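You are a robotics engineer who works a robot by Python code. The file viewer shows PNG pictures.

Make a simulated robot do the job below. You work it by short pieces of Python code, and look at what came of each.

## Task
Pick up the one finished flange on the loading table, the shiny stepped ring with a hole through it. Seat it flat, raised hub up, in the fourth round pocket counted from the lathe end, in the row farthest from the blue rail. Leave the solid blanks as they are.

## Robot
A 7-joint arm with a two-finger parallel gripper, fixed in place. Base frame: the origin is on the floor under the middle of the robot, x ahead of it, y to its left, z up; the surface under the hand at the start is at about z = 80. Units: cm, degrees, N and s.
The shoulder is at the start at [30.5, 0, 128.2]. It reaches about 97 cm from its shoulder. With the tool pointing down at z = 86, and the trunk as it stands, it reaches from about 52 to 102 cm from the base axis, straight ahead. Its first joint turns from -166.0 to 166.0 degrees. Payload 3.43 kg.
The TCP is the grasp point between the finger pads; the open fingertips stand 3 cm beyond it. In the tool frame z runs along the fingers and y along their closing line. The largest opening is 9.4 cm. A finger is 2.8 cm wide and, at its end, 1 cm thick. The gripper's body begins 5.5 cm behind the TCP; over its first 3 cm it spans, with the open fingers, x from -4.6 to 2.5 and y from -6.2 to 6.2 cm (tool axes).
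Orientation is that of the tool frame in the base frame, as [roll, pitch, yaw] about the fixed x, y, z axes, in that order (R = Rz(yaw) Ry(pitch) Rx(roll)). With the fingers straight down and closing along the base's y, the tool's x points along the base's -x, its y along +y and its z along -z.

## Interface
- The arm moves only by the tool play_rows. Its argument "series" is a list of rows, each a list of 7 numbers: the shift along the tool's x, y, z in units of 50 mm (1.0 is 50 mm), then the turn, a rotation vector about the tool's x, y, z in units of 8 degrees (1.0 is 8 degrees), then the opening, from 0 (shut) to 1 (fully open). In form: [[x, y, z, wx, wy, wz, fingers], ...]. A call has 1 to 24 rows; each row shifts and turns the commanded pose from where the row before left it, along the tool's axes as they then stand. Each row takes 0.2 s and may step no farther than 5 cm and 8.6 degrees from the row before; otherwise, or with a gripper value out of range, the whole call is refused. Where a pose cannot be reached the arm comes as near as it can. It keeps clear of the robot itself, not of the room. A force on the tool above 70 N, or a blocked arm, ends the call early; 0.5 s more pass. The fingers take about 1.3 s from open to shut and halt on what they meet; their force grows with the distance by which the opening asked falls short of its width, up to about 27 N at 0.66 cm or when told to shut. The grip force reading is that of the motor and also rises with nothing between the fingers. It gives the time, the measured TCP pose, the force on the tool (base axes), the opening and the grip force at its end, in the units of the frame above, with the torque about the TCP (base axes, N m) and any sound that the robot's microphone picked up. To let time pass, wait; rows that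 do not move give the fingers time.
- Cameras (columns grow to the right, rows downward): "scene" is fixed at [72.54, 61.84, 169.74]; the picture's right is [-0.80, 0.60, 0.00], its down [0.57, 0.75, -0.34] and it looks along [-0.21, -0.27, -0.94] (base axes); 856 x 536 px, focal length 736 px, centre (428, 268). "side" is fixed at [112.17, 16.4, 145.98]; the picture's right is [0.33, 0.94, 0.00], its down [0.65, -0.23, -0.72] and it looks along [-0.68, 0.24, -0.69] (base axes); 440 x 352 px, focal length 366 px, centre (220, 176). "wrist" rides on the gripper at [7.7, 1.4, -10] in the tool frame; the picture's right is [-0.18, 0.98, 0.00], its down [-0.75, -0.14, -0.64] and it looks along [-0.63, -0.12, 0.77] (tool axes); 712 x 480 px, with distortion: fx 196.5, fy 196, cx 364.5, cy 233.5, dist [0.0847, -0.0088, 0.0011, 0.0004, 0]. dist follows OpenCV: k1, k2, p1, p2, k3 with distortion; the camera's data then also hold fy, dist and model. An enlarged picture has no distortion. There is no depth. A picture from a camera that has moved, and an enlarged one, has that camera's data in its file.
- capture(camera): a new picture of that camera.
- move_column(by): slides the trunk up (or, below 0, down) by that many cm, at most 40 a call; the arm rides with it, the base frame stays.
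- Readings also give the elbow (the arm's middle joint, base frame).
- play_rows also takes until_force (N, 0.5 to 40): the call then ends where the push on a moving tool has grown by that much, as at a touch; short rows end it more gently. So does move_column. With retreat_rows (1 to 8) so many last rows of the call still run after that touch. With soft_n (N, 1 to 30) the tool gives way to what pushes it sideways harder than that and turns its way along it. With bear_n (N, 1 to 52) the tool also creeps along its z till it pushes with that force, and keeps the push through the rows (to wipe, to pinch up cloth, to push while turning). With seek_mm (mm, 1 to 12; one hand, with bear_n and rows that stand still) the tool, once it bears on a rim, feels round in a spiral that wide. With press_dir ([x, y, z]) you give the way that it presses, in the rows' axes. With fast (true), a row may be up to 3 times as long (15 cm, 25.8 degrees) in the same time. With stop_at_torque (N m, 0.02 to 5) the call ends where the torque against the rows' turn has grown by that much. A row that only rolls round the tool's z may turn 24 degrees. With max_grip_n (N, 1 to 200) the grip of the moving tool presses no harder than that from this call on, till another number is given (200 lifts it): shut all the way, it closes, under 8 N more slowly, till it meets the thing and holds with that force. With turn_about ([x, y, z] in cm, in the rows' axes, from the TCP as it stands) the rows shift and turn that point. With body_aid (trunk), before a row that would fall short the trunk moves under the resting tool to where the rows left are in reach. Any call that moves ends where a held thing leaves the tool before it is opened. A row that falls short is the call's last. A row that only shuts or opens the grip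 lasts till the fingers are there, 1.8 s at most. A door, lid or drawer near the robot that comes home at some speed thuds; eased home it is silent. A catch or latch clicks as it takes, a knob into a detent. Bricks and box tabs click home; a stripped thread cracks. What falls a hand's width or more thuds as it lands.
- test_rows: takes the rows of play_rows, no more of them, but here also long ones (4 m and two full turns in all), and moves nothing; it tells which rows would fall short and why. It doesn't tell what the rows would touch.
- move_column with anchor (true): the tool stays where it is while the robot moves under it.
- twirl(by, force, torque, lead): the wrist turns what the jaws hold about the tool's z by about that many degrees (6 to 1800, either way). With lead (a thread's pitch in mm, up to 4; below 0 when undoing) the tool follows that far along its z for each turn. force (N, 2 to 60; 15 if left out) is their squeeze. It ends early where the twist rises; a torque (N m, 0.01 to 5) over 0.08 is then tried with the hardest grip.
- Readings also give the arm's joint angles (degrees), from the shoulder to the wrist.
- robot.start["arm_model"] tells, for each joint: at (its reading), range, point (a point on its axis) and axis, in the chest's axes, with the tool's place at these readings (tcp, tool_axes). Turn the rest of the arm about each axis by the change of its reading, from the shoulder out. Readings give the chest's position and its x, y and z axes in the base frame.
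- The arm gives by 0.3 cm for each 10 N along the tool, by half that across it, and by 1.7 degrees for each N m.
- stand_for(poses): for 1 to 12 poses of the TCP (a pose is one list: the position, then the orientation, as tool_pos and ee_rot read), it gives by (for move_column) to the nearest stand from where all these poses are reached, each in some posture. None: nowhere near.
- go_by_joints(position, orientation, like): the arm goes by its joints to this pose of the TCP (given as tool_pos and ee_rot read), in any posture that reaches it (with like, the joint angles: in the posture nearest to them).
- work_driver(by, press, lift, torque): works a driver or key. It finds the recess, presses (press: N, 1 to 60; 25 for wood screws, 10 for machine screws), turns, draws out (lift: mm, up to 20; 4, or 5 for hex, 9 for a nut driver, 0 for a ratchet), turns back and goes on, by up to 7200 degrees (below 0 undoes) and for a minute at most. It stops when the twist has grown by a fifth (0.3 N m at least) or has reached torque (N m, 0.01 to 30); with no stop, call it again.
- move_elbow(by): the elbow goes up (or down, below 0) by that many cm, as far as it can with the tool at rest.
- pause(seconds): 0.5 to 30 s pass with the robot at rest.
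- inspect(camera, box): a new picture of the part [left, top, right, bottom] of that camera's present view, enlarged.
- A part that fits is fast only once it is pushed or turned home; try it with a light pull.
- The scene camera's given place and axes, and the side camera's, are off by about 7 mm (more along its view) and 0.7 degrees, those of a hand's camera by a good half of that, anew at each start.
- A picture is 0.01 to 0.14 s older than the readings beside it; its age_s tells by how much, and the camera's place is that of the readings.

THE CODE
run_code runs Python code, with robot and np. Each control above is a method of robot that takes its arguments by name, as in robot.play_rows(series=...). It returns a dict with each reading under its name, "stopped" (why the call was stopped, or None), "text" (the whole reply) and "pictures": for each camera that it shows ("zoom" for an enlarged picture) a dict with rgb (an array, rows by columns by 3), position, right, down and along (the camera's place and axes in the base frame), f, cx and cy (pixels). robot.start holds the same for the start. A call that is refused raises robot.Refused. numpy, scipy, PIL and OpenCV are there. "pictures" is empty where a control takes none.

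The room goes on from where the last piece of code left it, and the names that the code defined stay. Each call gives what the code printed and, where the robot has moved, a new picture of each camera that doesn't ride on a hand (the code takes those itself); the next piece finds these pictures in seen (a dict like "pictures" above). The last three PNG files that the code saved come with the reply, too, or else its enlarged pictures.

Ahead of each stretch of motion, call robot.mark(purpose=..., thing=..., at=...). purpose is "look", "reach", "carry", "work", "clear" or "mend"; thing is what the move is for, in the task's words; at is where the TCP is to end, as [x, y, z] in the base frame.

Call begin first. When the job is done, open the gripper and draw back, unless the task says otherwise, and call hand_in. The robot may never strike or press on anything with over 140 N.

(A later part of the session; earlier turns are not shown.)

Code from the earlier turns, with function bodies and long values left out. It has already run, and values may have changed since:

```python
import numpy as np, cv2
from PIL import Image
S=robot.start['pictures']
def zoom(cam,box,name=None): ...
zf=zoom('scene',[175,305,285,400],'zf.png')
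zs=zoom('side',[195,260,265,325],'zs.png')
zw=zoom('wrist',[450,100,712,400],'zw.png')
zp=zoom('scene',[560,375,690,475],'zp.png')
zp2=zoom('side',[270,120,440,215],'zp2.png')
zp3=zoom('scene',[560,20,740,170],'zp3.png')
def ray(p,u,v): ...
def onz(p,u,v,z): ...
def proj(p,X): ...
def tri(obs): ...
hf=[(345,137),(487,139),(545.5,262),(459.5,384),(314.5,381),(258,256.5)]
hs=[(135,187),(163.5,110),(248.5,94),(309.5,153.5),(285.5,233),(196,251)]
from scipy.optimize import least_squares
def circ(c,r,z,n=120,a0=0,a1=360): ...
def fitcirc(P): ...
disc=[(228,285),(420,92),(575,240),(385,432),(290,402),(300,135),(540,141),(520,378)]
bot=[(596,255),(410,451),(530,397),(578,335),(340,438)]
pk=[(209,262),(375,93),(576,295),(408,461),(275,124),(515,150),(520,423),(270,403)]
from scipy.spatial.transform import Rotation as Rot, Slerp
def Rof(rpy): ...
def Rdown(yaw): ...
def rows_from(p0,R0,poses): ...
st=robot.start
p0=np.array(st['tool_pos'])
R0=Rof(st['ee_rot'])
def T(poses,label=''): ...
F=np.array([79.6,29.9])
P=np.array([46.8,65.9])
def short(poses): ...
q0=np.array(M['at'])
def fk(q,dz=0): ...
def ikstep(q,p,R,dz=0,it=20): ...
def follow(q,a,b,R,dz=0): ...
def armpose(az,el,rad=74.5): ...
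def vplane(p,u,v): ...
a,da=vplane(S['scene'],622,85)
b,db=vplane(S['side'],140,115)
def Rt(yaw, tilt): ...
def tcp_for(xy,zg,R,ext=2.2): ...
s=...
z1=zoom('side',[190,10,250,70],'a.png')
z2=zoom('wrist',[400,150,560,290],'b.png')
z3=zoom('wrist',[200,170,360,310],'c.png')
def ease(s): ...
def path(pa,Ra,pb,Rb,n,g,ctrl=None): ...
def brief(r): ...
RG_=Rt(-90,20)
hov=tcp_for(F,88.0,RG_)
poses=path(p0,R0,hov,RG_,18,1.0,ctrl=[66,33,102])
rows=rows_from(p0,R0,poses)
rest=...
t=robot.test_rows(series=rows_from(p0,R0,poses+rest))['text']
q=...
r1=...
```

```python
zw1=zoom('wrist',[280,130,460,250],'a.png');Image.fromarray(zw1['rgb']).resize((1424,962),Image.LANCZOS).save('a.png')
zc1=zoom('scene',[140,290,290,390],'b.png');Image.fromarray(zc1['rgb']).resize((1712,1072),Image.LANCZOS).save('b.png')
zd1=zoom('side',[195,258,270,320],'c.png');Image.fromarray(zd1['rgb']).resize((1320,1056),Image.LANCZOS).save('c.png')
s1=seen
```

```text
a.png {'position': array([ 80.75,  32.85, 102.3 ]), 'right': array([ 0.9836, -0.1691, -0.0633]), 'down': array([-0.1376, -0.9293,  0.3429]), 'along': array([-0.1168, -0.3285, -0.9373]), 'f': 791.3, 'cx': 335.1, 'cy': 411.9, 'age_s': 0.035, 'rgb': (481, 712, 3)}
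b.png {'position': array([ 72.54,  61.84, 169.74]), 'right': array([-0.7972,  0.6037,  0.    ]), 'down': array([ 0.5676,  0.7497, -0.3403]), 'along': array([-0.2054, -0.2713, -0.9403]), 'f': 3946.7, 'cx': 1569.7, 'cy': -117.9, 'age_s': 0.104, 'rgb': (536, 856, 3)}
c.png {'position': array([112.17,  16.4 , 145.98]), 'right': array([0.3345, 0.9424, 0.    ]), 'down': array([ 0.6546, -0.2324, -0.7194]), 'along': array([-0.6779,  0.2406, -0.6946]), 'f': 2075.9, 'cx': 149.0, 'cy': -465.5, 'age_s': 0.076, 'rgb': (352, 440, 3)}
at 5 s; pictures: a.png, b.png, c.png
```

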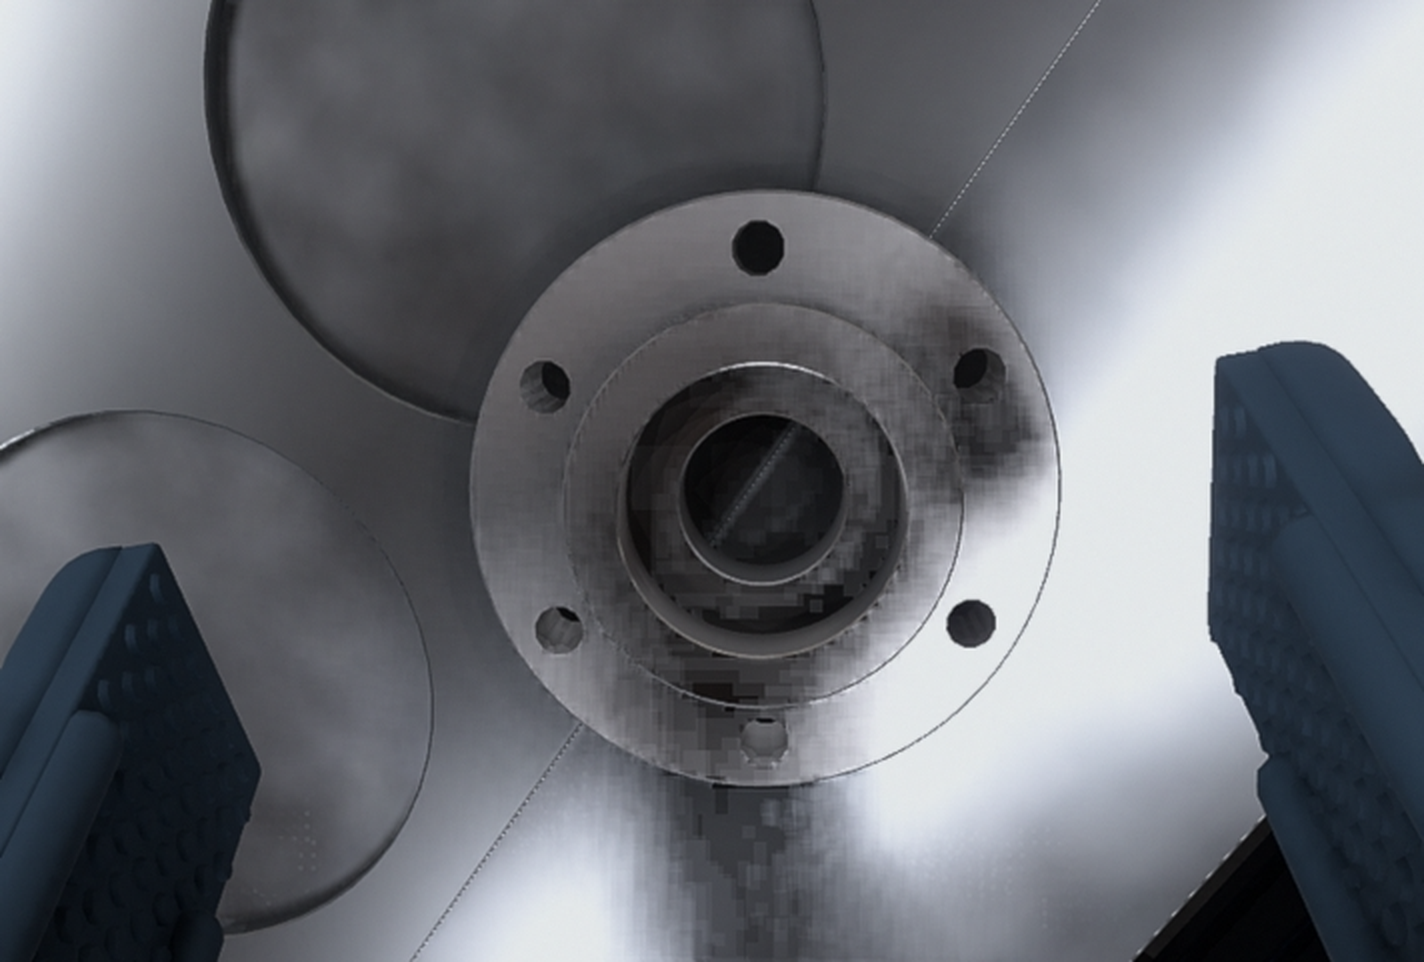

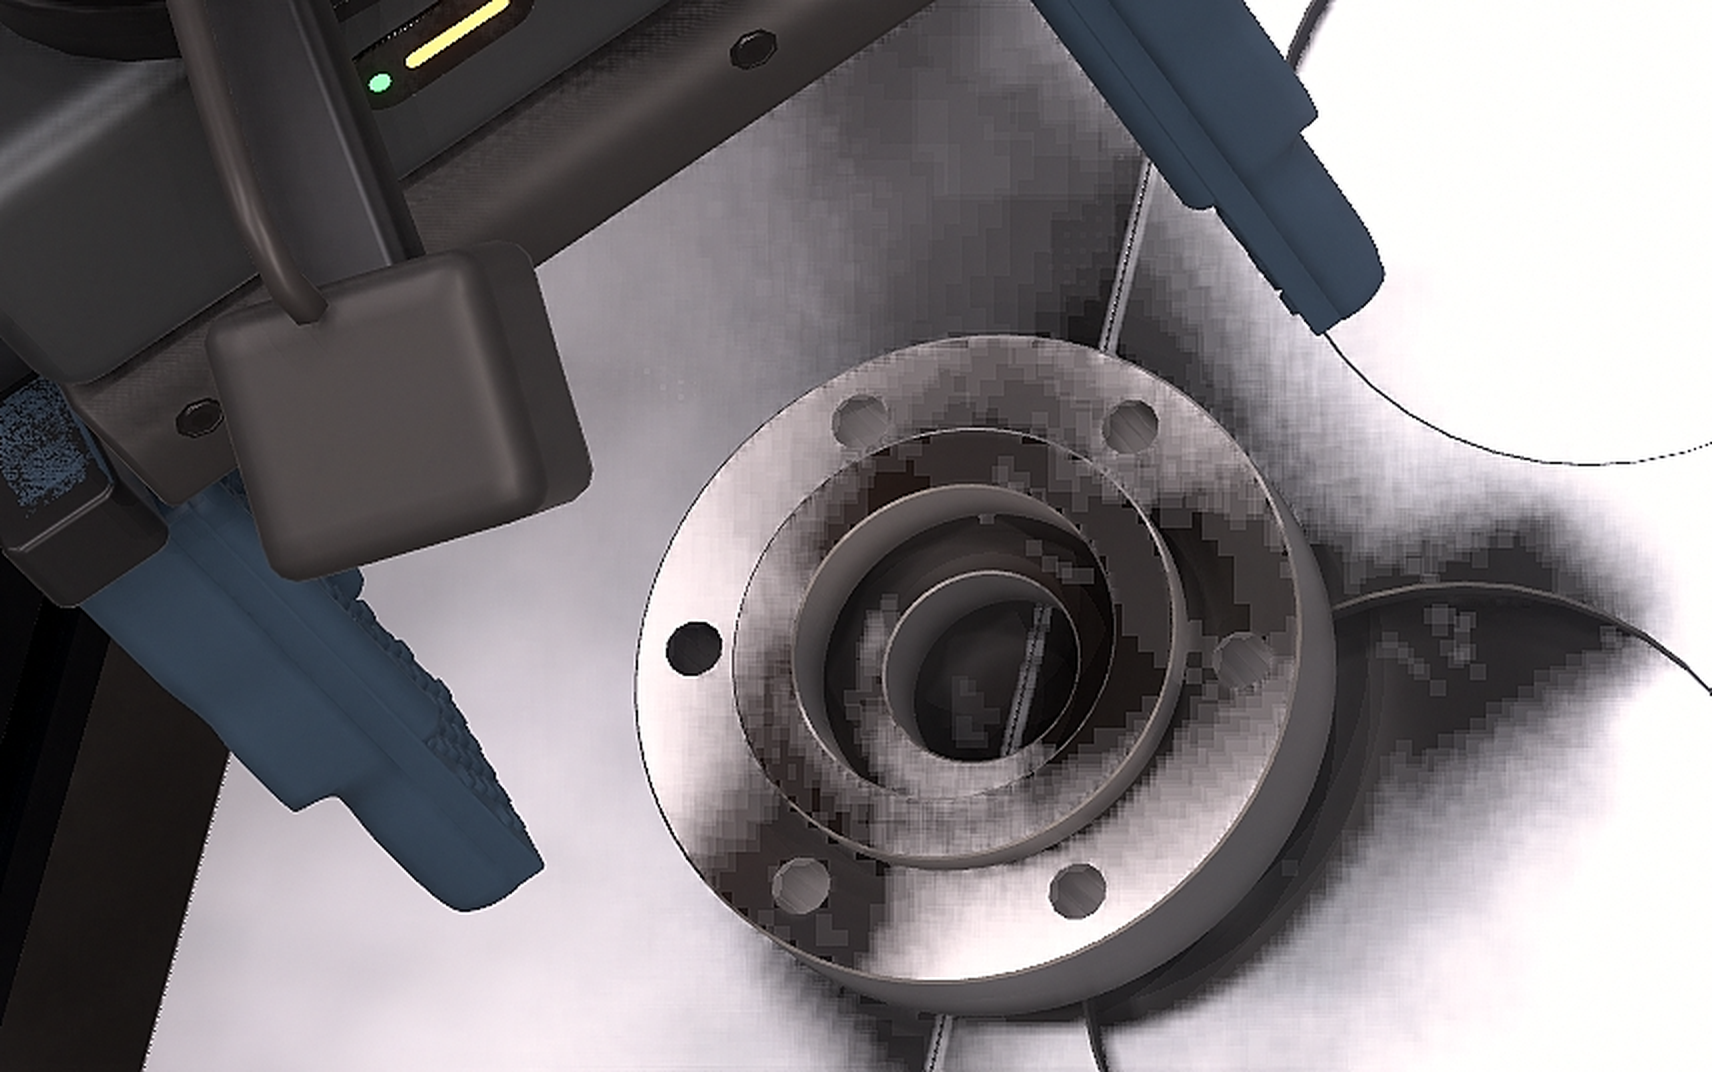

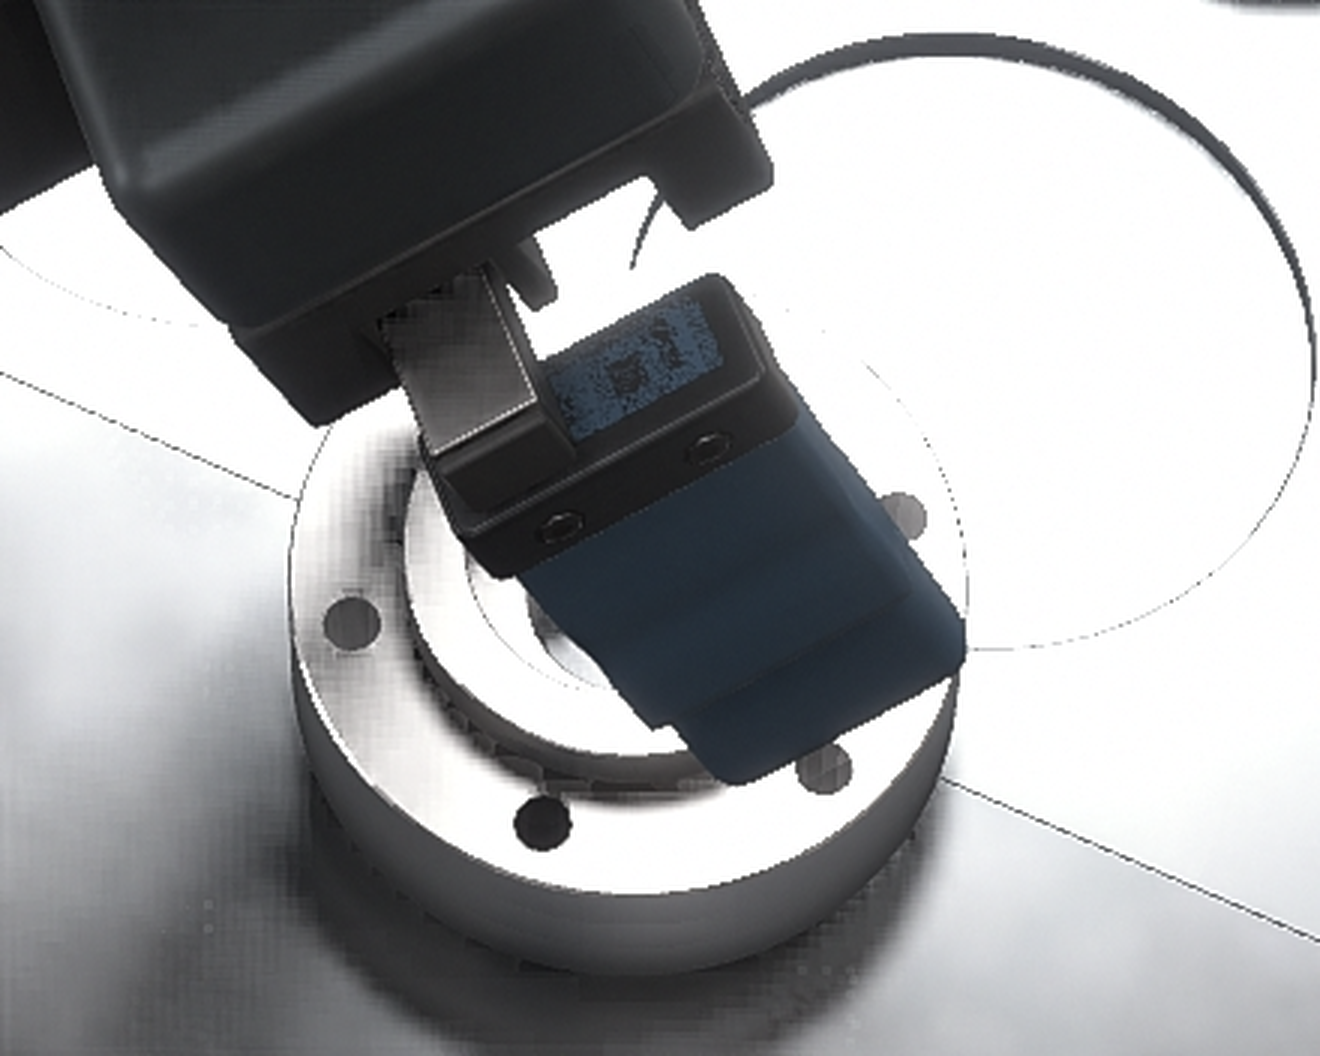

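```python
POSE={0:(np.array(st['tool_pos']),Rof(st['ee_rot'])),1:(np.array(r1['tool_pos']),Rof(r1['ee_rot']))}
# (picture, camera, pose index, scale)
PIC={'zf':(zf,'scene',0,1),'zs':(zs,'side',0,1),'zs3':(zs,'side',0,3),'zp':(zp,'scene',0,1),'zp2':(zp2,'side',0,1),'zp3':(zp3,'scene',0,1),'z1':(z1,'side',0,2.5),'z2':(z2,'wrist',0,1),'z3':(z3,'wrist',0,1),
     'zw1':(zw1,'wrist',1,2),'zc1':(zc1,'scene',1,2),'zd1':(zd1,'side',1,3),'zw':(zw,'wrist',0,1)}
HOLES={'zf':hf,'zs':hs,'zw1':[(764,741),(559,629),(545,386),(758,247),(979,375),(971,623)]}
TIPS=[('zw1',1,-1,157,543),('zw1',-1,-1,261,770),('zw1',1,1,1217,357),('zw1',-1,1,1209,634),('zc1',1,1,544,866),('zc1',1,-1,1320,335),
      ('zp3',-1,1,441,422),('zp3',-1,-1,217,195),('z1',-1,1,541,727),('z1',1,1,492,665)]
RIMS=[('zw1','n5',[(205,70),(222,200),(300,325),(400,398),(470,422),(826,80),(815,185),(812,5)]),
('zw1','n4',[(130,410),(250,430),(360,510),(433,710),(400,835),(320,908),(225,933),(5,444)]),
('zf','n5',[(665,222),(600,233),(760,253),(836,390),(815,480),(775,534),(466,445),(505,534)]),
('zf','n4',[(561,5),(590,90),(660,146),(730,160),(800,146),(855,115)]),
('zs3','n5',[(672,222),(720,110),(850,25),(975,0),(1200,70),(1318,265),(1290,440),(1160,555),(1020,586)]),
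('zs3','n4',[(0,110),(130,240),(290,281),(480,222),(580,130),(612,20)]),
('zp','f5',pk),('zp2','f5',[(59,133),(97,113),(136,140),(75,118),(122,120)]),
('z2','f5',[(529,115),(487,83),(380,170),(425,203),(500,175)]),
('zp2','f7',[(244,183),(283,162),(328,196),(310,170),(255,168)]),('z2','f7',[(684,262),(660,242),(548,310),(585,329),(650,307)])]
DISC=[('zf',disc),('zw1',[(470,480),(765,189),(1060,480),(765,787),(560,274),(970,272),(975,690),(560,697)]),('zd1',[(289,570),(630,894),(968,580),(400,815),(860,815)])]
DBOT=[('zf',bot),('zd1',[(630,974),(480,938),(780,940),(370,850),(890,850)]),('zc1',[(1335,680),(990,1017),(1220,910),(860,990)])]
names=dict(scene=6,side=6,wrist=6,fl=2,zt=1,hr=1,ph=1,dr=1,tz=1,pr=1,tip=3,n4=2,n5=2,f5=2,f7=2,e0=6,e1=6,e2=6,e3=6,e4=6,e5=6)
init=dict(fl=[79.6,29.9],zt=[81.3],hr=[3.14],ph=[-97],dr=[3.8],tz=[79.7],pr=[4.1],tip=[1.35,4.71,3.0],n4=[69.5,27.5],n5=[76,35],f5=[46.8,65.9],f7=[61,80])
def pack(d): return np.concatenate([np.array(d.get(k,np.zeros(n)),float) for k,n in names.items()])
def unpack(x):
    d={};i=0
    for k,n in names.items(): d[k]=x[i:i+n];i+=n
    return d
def tpose(d,i):
    p,R=POSE[i];e=d['e%d'%i];return p+e[:3],Rot.from_rotvec(e[3:],degrees=True)*R
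def cam(d,key):
    pic,c,i,s=PIC[key];o=dict(pic);e=d[c];A=np.c_[pic['right'],pic['down'],pic['along']]
    if c=='wrist':
        p,R=POSE[i];lp=R.inv().apply(pic['position']-p)+e[:3];lA=Rot.from_rotvec(e[3:],degrees=True).as_matrix()@R.inv().as_matrix()@A
        p2,R2=tpose(d,i);o['position']=p2+R2.apply(lp);A=R2.as_matrix()@lA
    else:
        o['position']=pic['position']+e[:3];A=Rot.from_rotvec(e[3:],degrees=True).as_matrix()@A
    o['right'],o['down'],o['along']=A.T
    for k in ('f','cx','cy'): o[k]=pic[k]*s
    if 'fy' in pic:o['fy']=pic['fy']*s
    return o
def perr(c,X,u,v):
    return (proj(c,X)[0]-[u,v])/c['f']*((X-c['position'])@c['along'])
EXTRA=[]
def res(x,verbose=False):
    d=unpack(x);C={k:cam(d,k) for k in PIC};out=[];lab=[]
    def add(l,e,s): out.append(np.atleast_1d(e)/s);lab.append((l,np.round(e,2)))
    for k,L in HOLES.items():
        for j,(u,v) in enumerate(L):
            a=np.radians(d['ph'][0]-60*j);X=np.r_[d['fl']+d['hr']*[np.cos(a),np.sin(a)],d['zt']]
            add(('hole',k,j),perr(C[k],X,u,v),.02)
    for k,sx,sy,u,v in TIPS:
        p,R=tpose(d,PIC[k][2]);add(('tip',k,sx,sy),perr(C[k],p+R.apply(d['tip']*[sx,sy,1]),u,v),.05)
    for k,n,L in RIMS: add(('rim',k,n),np.array([np.linalg.norm(onz(C[k],u,v,d['tz'][0])[:2]-d[n])-d['pr'][0] for u,v in L]),.1 if k in('zp2','z2') else .04)
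    for k,L in DISC: add(('disc',k),np.array([np.linalg.norm(onz(C[k],u,v,d['zt'][0])[:2]-d['fl'])-d['dr'][0] for u,v in L]),.04)
    for k,L in DBOT: add(('dbot',k),np.array([np.linalg.norm(onz(C[k],u,v,d['tz'][0])[:2]-d['fl'])-d['dr'][0] for u,v in L]),.08)
    for f in EXTRA: f(d,C,add)
    for c,s in (('scene',1),('side',1),('wrist',.55)): add(c,d[c],np.array([.5]*3+[.5]*3)*s)
    add('tip',d['tip']-[1.35,4.71,3.0],np.array([.1,.05,.07]))
    for i in range(6): add('e%d'%i,d['e%d'%i],np.array([.15]*3+[.15]*3))
    if verbose:
        for l in lab: print(*l)
    return np.concatenate(out)
sol=least_squares(res,pack(init),loss='soft_l1');D=unpack(sol.x);res(sol.x,True)
sd=unpack(np.sqrt(np.diag(np.linalg.inv(sol.jac.T@sol.jac))))
for k in D: print(k,D[k].round(2),sd[k].round(2))
```

```text
('hole', 'zf', 0) [-0.   -0.01]
('hole', 'zf', 1) [0.01 0.01]
('hole', 'zf', 2) [ 0.01 -0.  ]
('hole', 'zf', 3) [0.01 0.  ]
('hole', 'zf', 4) [-0.    0.01]
('hole', 'zf', 5) [-0. -0.]
('hole', 'zs', 0) [0.01 0.  ]
('hole', 'zs', 1) [0.   0.01]
('hole', 'zs', 2) [-0.    0.01]
('hole', 'zs', 3) [ 0. -0.]
('hole', 'zs', 4) [-0.01  0.  ]
('hole', 'zs', 5) [-0.01 -0.  ]
('hole', 'zw1', 0) [ 0.   -0.02]
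('hole', 'zw1', 1) [-0.    0.01]
('hole', 'zw1', 2) [-0.  0.]
('hole', 'zw1', 3) [0. 0.]
('hole', 'zw1', 4) [ 0.01 -0.01]
('hole', 'zw1', 5) [-0. -0.]
('tip', 'zw1', 1, -1) [ 0. -0.]
('tip', 'zw1', -1, -1) [-0.01  0.01]
('tip', 'zw1', 1, 1) [-0.01  0.02]
('tip', 'zw1', -1, 1) [-0.01 -0.08]
('tip', 'zc1', 1, 1) [-0.01  0.01]
('tip', 'zc1', 1, -1) [-0.04 -0.01]
('tip', 'zp3', -1, 1) [-0.02  0.02]
('tip', 'zp3', -1, -1) [ 0.02 -0.01]
('tip', 'z1', -1, 1) [0.03 0.06]
('tip', 'z1', 1, 1) [-0.05 -0.07]
('rim', 'zw1', 'n5') [ 0.01  0.06  0.   -0.02 -0.01  0.   -0.   -0.04]
('rim', 'zw1', 'n4') [-0.02  0.06  0.06 -0.02  0.04  0.03 -0.03 -0.01]
('rim', 'zf', 'n5') [ 0.    0.   -0.06 -0.01 -0.    0.   -0.02  0.01]
('rim', 'zf', 'n4') [-0.01 -0.03 -0.02 -0.   -0.01  0.03]
('rim', 'zs3', 'n5') [ 0.    0.06 -0.05 -0.03  0.02 -0.05  0.    0.    0.  ]
('rim', 'zs3', 'n4') [ 0.02 -0.02  0.01 -0.05  0.04 -0.01]
('rim', 'zp', 'f5') [ 0.02 -0.01  0.01 -0.    0.04  0.02  0.05  0.01]
('rim', 'zp2', 'f5') [ 0.11  0.   -0.11 -0.31  0.09]
('rim', 'z2', 'f5') [-0.02 -0.01 -0.04 -0.19  0.08]
('rim', 'zp2', 'f7') [ 0.06  0.03 -0.1   0.23 -0.24]
('rim', 'z2', 'f7') [-0.03 -0.09 -0.01 -0.04  0.01]
('disc', 'zf') [-0.01 -0.01 -0.02  0.   -0.   -0.03  0.06  0.05]
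('disc', 'zw1') [ 0.01  0.01 -0.    0.03  0.02 -0.   -0.04 -0.06]
('disc', 'zd1') [-0.01  0.01  0.02  0.05  0.02]
('dbot', 'zf') [ 0.01  0.03 -0.12 -0.08  0.06]
('dbot', 'zd1') [-0.02 -0.05 -0.03 -0.08 -0.05]
('dbot', 'zc1') [-0.01  0.02 -0.09 -0.01]
scene [ 0.02  0.22 -0.36 -0.45 -0.22  0.26]
side [-0.26 -0.03 -0.36 -0.16  0.06 -0.27]
wrist [ 0.   -0.02 -0.04  0.22 -0.15  0.16]
tip [ 0.01  0.08 -0.  ]
e0 [-0.02 -0.09  0.03 -0.05 -0.03  0.01]
e1 [ 0.04  0.06  0.03 -0.03 -0.02 -0.08]
e2 [0. 0. 0. 0. 0. 0.]
e3 [0. 0. 0. 0. 0. 0.]
e4 [0. 0. 0. 0. 0. 0.]
e5 [0. 0. 0. 0. 0. 0.]
scene [ 0.02  0.22 -0.36 -0.45 -0.22  0.26] [0.32 0.28 0.29 0.19 0.19 0.17]
side [-0.26 -0.03 -0.36 -0.16  0.06 -0.27] [0.27 0.25 0.3  0.14 0.17 0.17]
wrist [ 0.   -0.02 -0.04  0.22 -0.15  0.16] [0.08 0.06 0.11 0.17 0.2  0.18]
fl [80.01 29.77] [0.14 0.14]
zt [81.95] [0.17]
hr [3.12] [0.01]
ph [-98.1] [0.19]
dr [3.75] [0.02]
tz [80.02] [0.17]
pr [4.06] [0.02]
tip [1.36 4.79 3.  ] [0.03 0.03 0.07]
n4 [70.75 28.26] [0.13 0.14]
n5 [77.54 35.08] [0.13 0.14]
f5 [47.37 65.28] [0.15 0.18]
f7 [60.93 79.01] [0.19 0.24]
e0 [-0.02 -0.09  0.03 -0.05 -0.03  0.01] [0.14 0.15 0.12 0.14 0.14 0.14]
e1 [ 0.04  0.06  0.03 -0.03 -0.02 -0.08] [0.13 0.14 0.13 0.14 0.14 0.15]
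e2 [0. 0. 0. 0. 0. 0.] [0.15 0.15 0.15 0.15 0.15 0.15]
e3 [0. 0. 0. 0. 0. 0.] [0.15 0.15 0.15 0.15 0.15 0.15]
e4 [0. 0. 0. 0. 0. 0.] [0.15 0.15 0.15 0.15 0.15 0.15]
e5 [0. 0. 0. 0. 0. 0.] [0.15 0.15 0.15 0.15 0.15 0.15]
at 5 s; pictures: none, as the robot has not moved
```

```python
za=zoom('side',[275,268,320,304],'a.png');Image.fromarray(za['rgb']).resize((1320,1056),Image.LANCZOS).save('a.png')
zb=zoom('wrist',[295,85,395,160],'b.png');Image.fromarray(zb['rgb']).resize((1424,962),Image.LANCZOS).save('b.png')
```

```text
a.png {'position': array([112.17,  16.4 , 145.98]), 'right': array([0.3345, 0.9424, 0.    ]), 'down': array([ 0.6546, -0.2324, -0.7194]), 'along': array([-0.6779,  0.2406, -0.6946]), 'f': 3575.1, 'cx': -537.8, 'cy': -899.6, 'age_s': 0.076, 'rgb': (352, 440, 3)}
b.png {'position': array([ 80.75,  32.85, 102.3 ]), 'right': array([ 0.9836, -0.1691, -0.0633]), 'down': array([-0.1376, -0.9293,  0.3429]), 'along': array([-0.1168, -0.3285, -0.9373]), 'f': 1336.4, 'cx': 485.3, 'cy': 972.9, 'age_s': 0.035, 'rgb': (481, 712, 3)}
at 5 s; pictures: a.png, b.png
```

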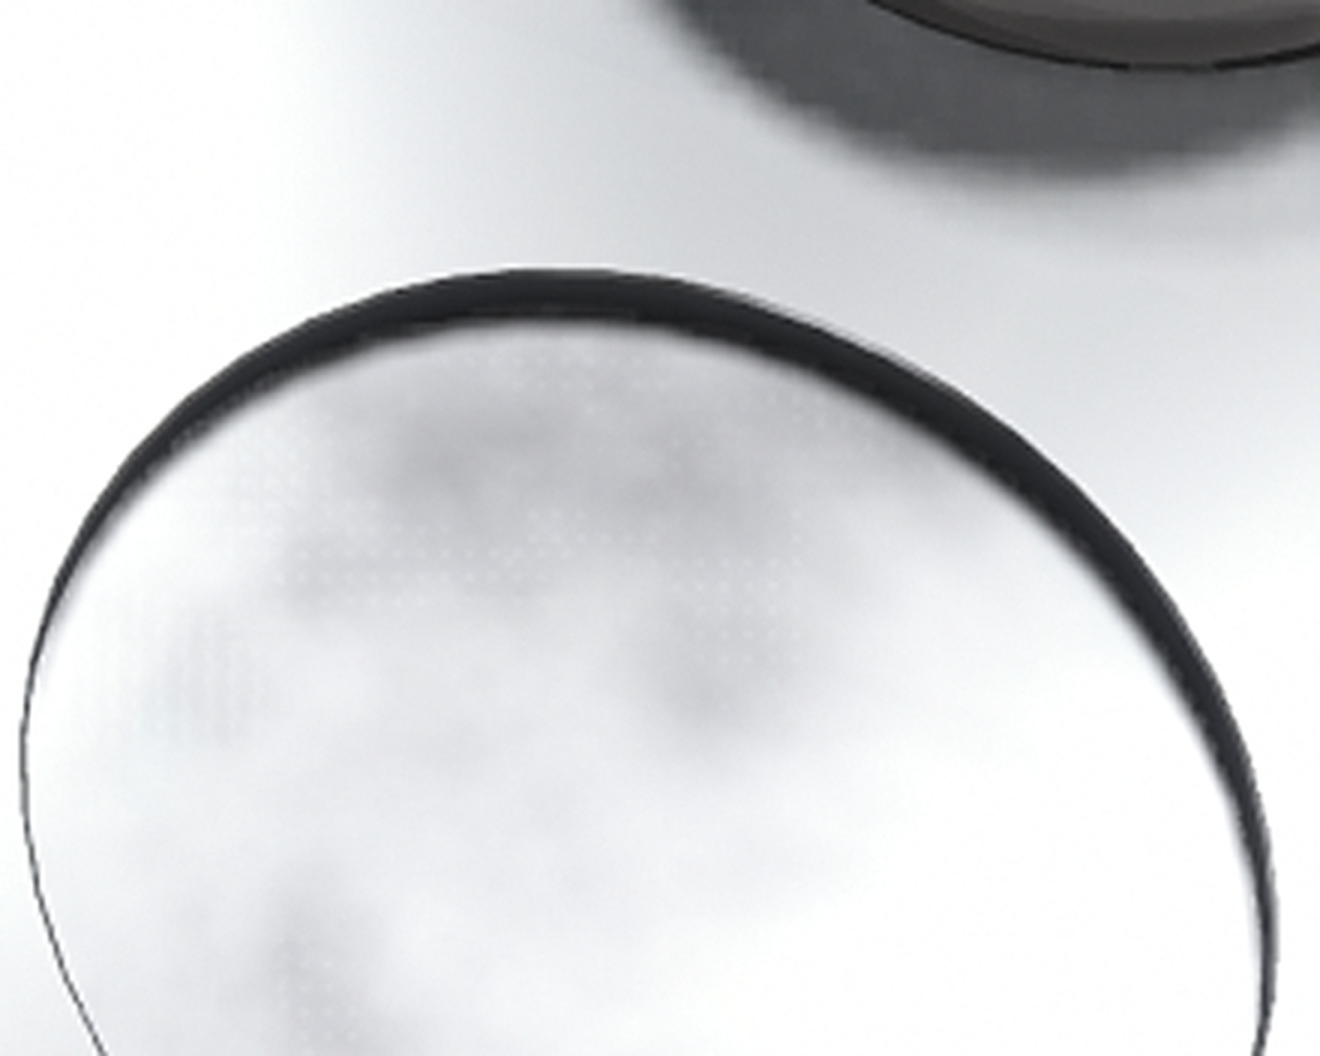

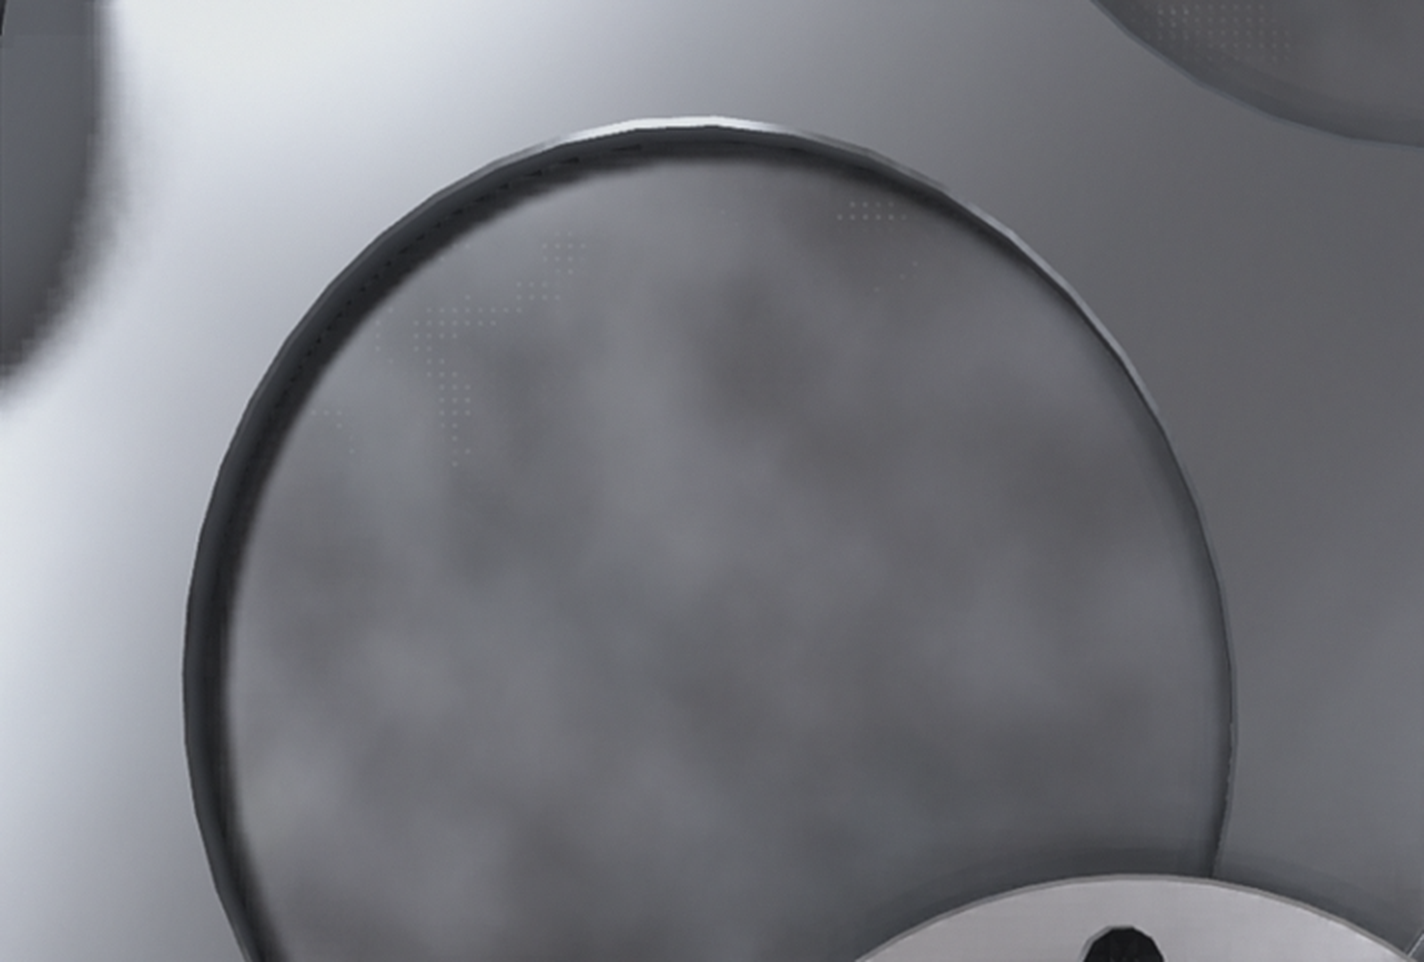

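```python
def cur(r): return np.array(r['tool_pos']),Rof(r['ee_rot'])
pa,Ra=cur(r1)
G=np.array([79.97,29.2,83.95])
robot.mark(purpose='reach',thing='finished flange',at=G.tolist())
r2=robot.play_rows(series=rows_from(pa,Ra,path(pa,Ra,G,RG_,7,1.0)));brief(r2)
zw2=zoom('wrist',[270,130,470,265],'a.png');Image.fromarray(zw2['rgb']).resize((1424,962),Image.LANCZOS).save('a.png')
zc2=zoom('scene',[150,295,300,395],'b.png');Image.fromarray(zc2['rgb']).resize((1712,1072),Image.LANCZOS).save('b.png')
zd2=zoom('side',[190,265,275,335],'c.png');Image.fromarray(zd2['rgb']).resize((1320,1056),Image.LANCZOS).save('c.png')
```

```text
{'stopped': None, 't': 6.4, 'tool_pos': [79.87, 29.29, 83.97], 'ee_rot': [180.0, -20.0, 89.6], 'contact_force': [-0.2, -0.6, 0.2], 'ft_torque': [-0.04, -0.01, -0.01], 'finger_gap': 9.42, 'gripper_force': 0.0, 'joint angles': [22.8, 59.0, -93.4, 89.9, -113.5, 68.3, -22.5], 'elbow': [63.85, -10.07, 107.17], 'chest position': [30.64, 0.1, 128.08]}
a.png {'position': array([81.41, 32.95, 95.9 ]), 'right': array([ 0.982 , -0.1774, -0.0639]), 'down': array([-0.1452, -0.9278,  0.3436]), 'along': array([-0.1203, -0.3282, -0.937 ]), 'f': 710.0, 'cx': 337.3, 'cy': 367.3, 'age_s': 0.039, 'rgb': (481, 712, 3)}
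b.png {'position': array([ 72.54,  61.84, 169.74]), 'right': array([-0.7972,  0.6037,  0.    ]), 'down': array([ 0.5676,  0.7497, -0.3403]), 'along': array([-0.2054, -0.2713, -0.9403]), 'f': 3946.7, 'cx': 1516.1, 'cy': -144.7, 'age_s': 0.075, 'rgb': (536, 856, 3)}
c.png {'position': array([112.17,  16.4 , 145.98]), 'right': array([0.3345, 0.9424, 0.    ]), 'down': array([ 0.6546, -0.2324, -0.7194]), 'along': array([-0.6779,  0.2406, -0.6946]), 'f': 1838.6, 'cx': 157.1, 'cy': -447.5, 'age_s': 0.114, 'rgb': (352, 440, 3)}
at 6 s; pictures: scene, side, a.png, b.png, c.png
```

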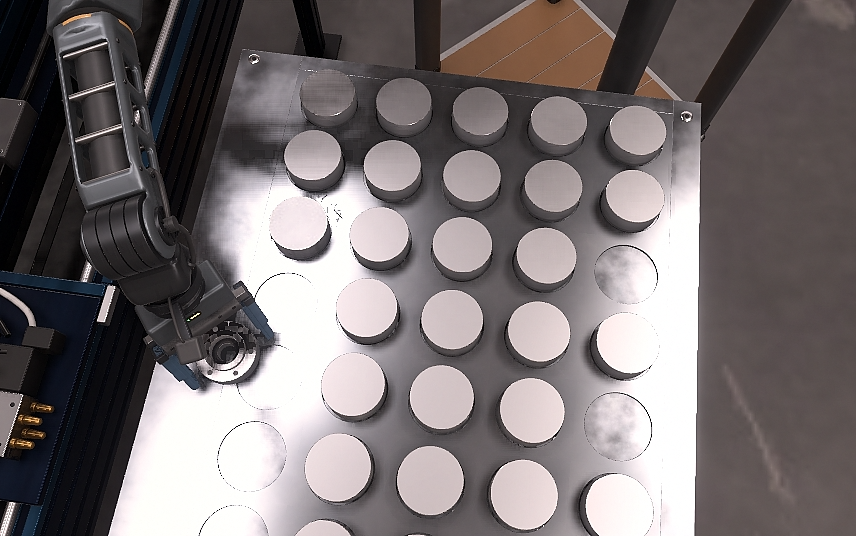

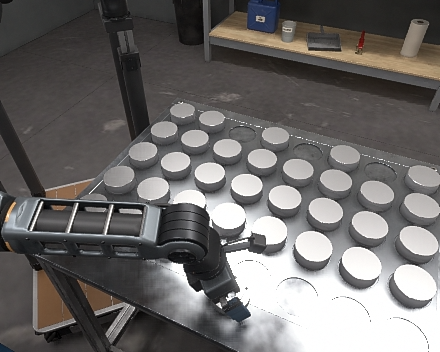

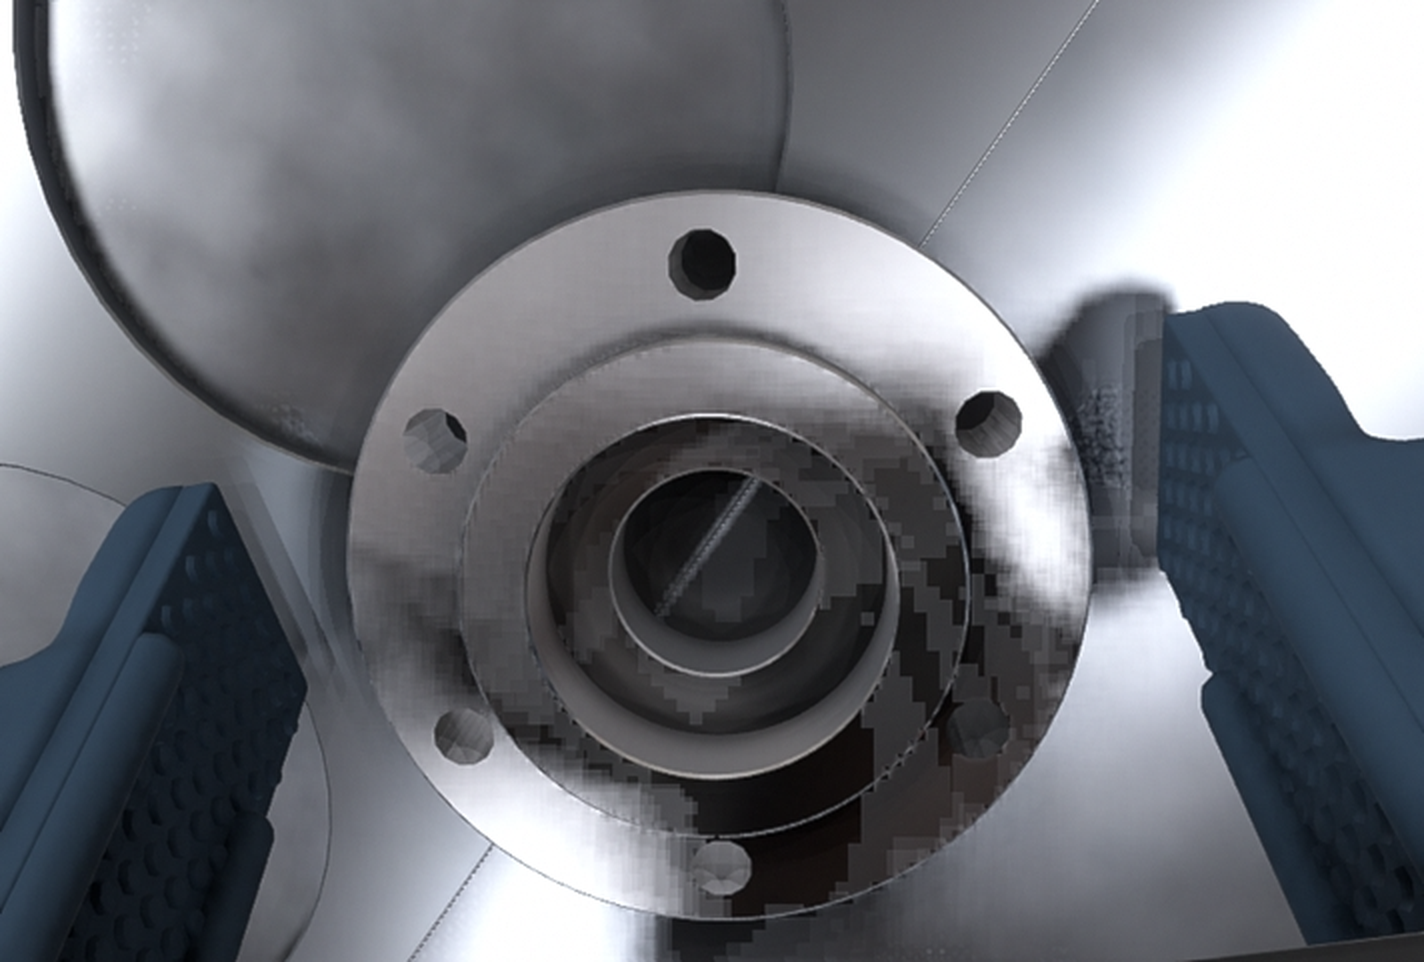

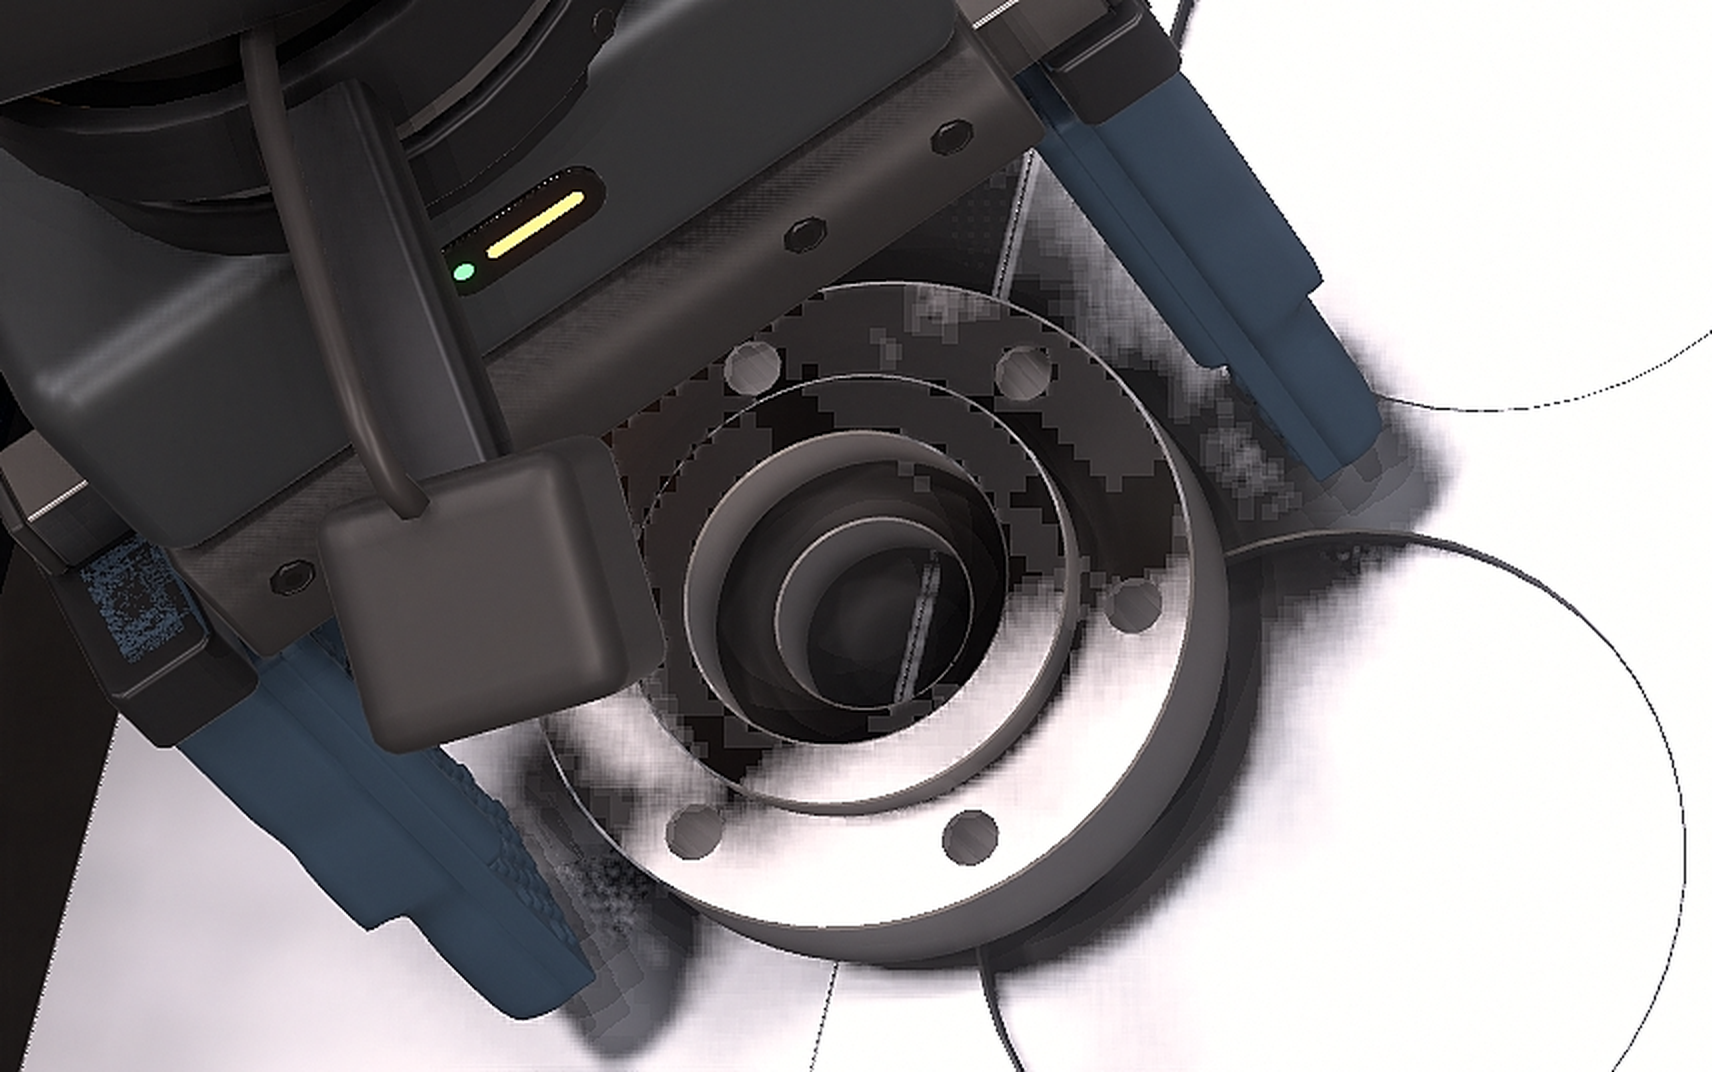

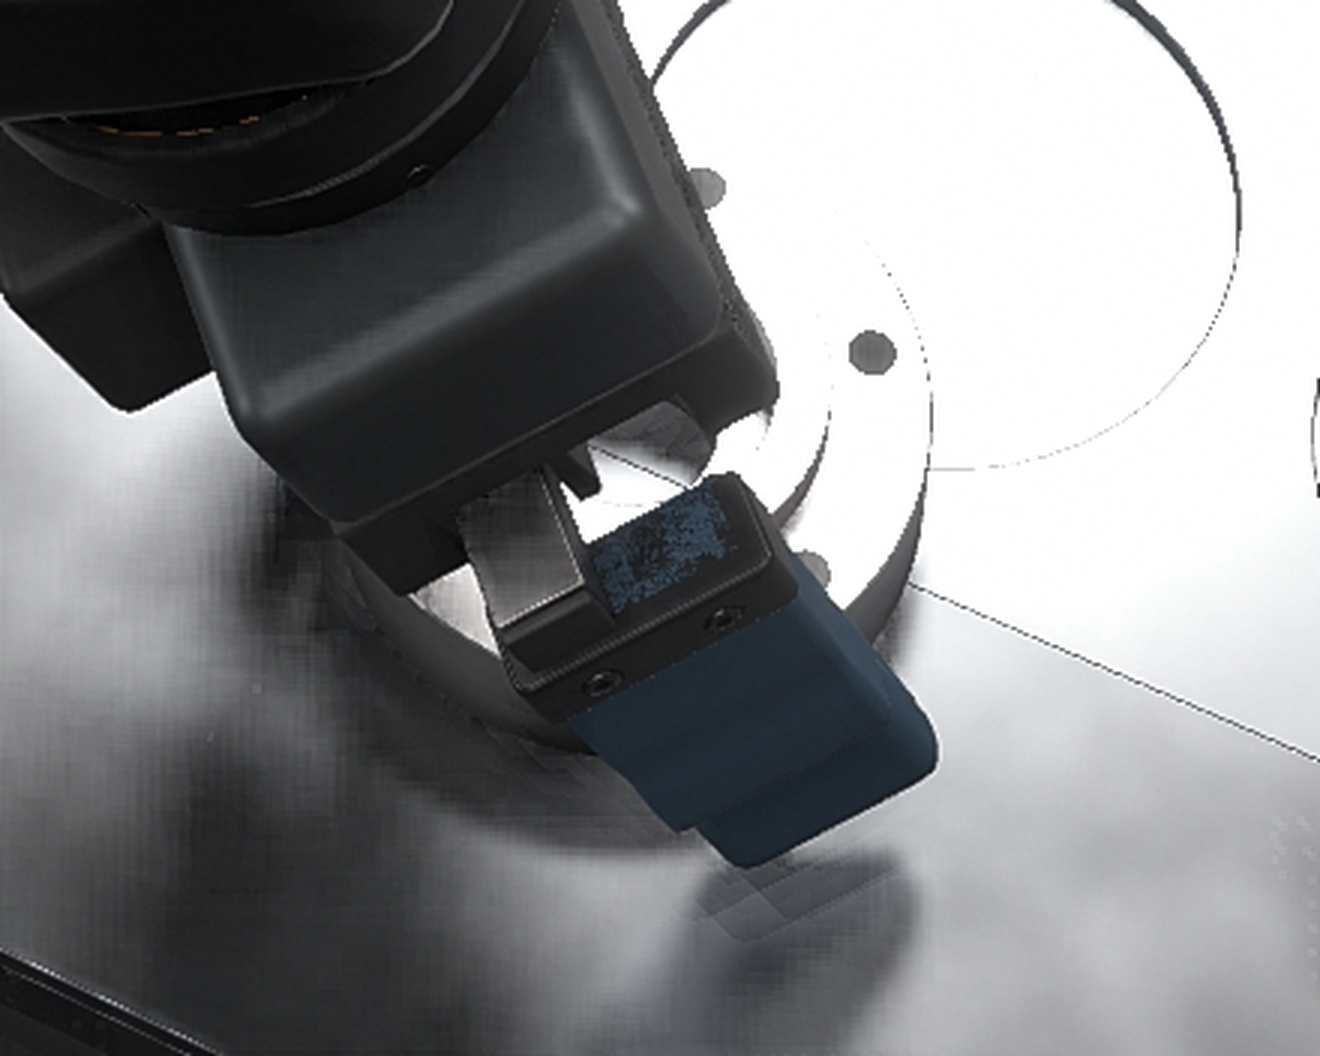

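```python
POSE[2]=cur(r2)
PIC.update({'zw2':(zw2,'wrist',2,2),'zc2':(zc2,'scene',2,2)})
HOLES['zw2']=[(721,867),(464,736),(435,440),(702,264),(989,424),(979,729)]
TIPS+=[('zw2',1,-1,216,483),('zw2',-1,-1,307,686),('zw2',1,1,1166,317),('zc2',1,1,595,978),('zc2',1,-1,1324,481)]
sol=least_squares(res,sol.x,loss='soft_l1');D=unpack(sol.x)
for k in ('fl','zt','tz','tip','f5','wrist','e1','e2'): print(k,D[k].round(2))
p,R=tpose(D,2)
low=p+R.apply([-1.38,0,3]);rel=np.r_[D['fl'],D['zt']]-p
print('low corner above table',low[2]-D['tz'],'flange rel',rel)
if abs(rel[0])<0.3 and 0.45<low[2]-D['tz'][0]<0.95:
    robot.mark(purpose='reach',thing='finished flange',at=r2['tool_pos'] if isinstance(r2['tool_pos'],list) else list(map(float,r2['tool_pos'])))
    r3=robot.play_rows(series=[[0,0,0,0,0,0,0]]);brief(r3)
    zw3=zoom('wrist',[270,130,470,265],'a.png');Image.fromarray(zw3['rgb']).resize((1424,962),Image.LANCZOS).save('a.png')
```

```text
fl [80.04 29.75]
zt [81.95]
tz [80.01]
tip [1.33 4.78 3.  ]
f5 [47.38 65.32]
wrist [ 0.15 -0.1  -0.    0.14 -0.27  0.2 ]
e1 [ 0.12 -0.04  0.01 -0.14 -0.02 -0.07]
e2 [-0.08  0.14 -0.01  0.02  0.01 -0.01]
low corner above table [0.66174203] flange rel [ 0.24725053  0.32478433 -2.01118599]
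{'stopped': None, 't': 7.8, 'tool_pos': [79.88, 29.25, 83.93], 'ee_rot': [-179.8, -20.1, 89.7], 'contact_force': [-0.6, 0.2, 0.9], 'ft_torque': [0.05, 0.02, -0.01], 'finger_gap': 7.48, 'gripper_force': 27.0, 'joint angles': [22.8, 59.0, -93.4, 89.8, -113.4, 68.3, -22.6], 'elbow': [63.85, -10.07, 107.17], 'chest position': [30.64, 0.1, 128.08]}
a.png {'position': array([81.37, 33.12, 95.92]), 'right': array([ 0.9819, -0.1777, -0.0657]), 'down': array([-0.1447, -0.9276,  0.3444]), 'along': array([-0.1222, -0.3287, -0.9365]), 'f': 710.0, 'cx': 337.3, 'cy': 367.3, 'age_s': 0.034, 'rgb': (481, 712, 3)}
at 8 s; pictures: scene, side, a.png
```

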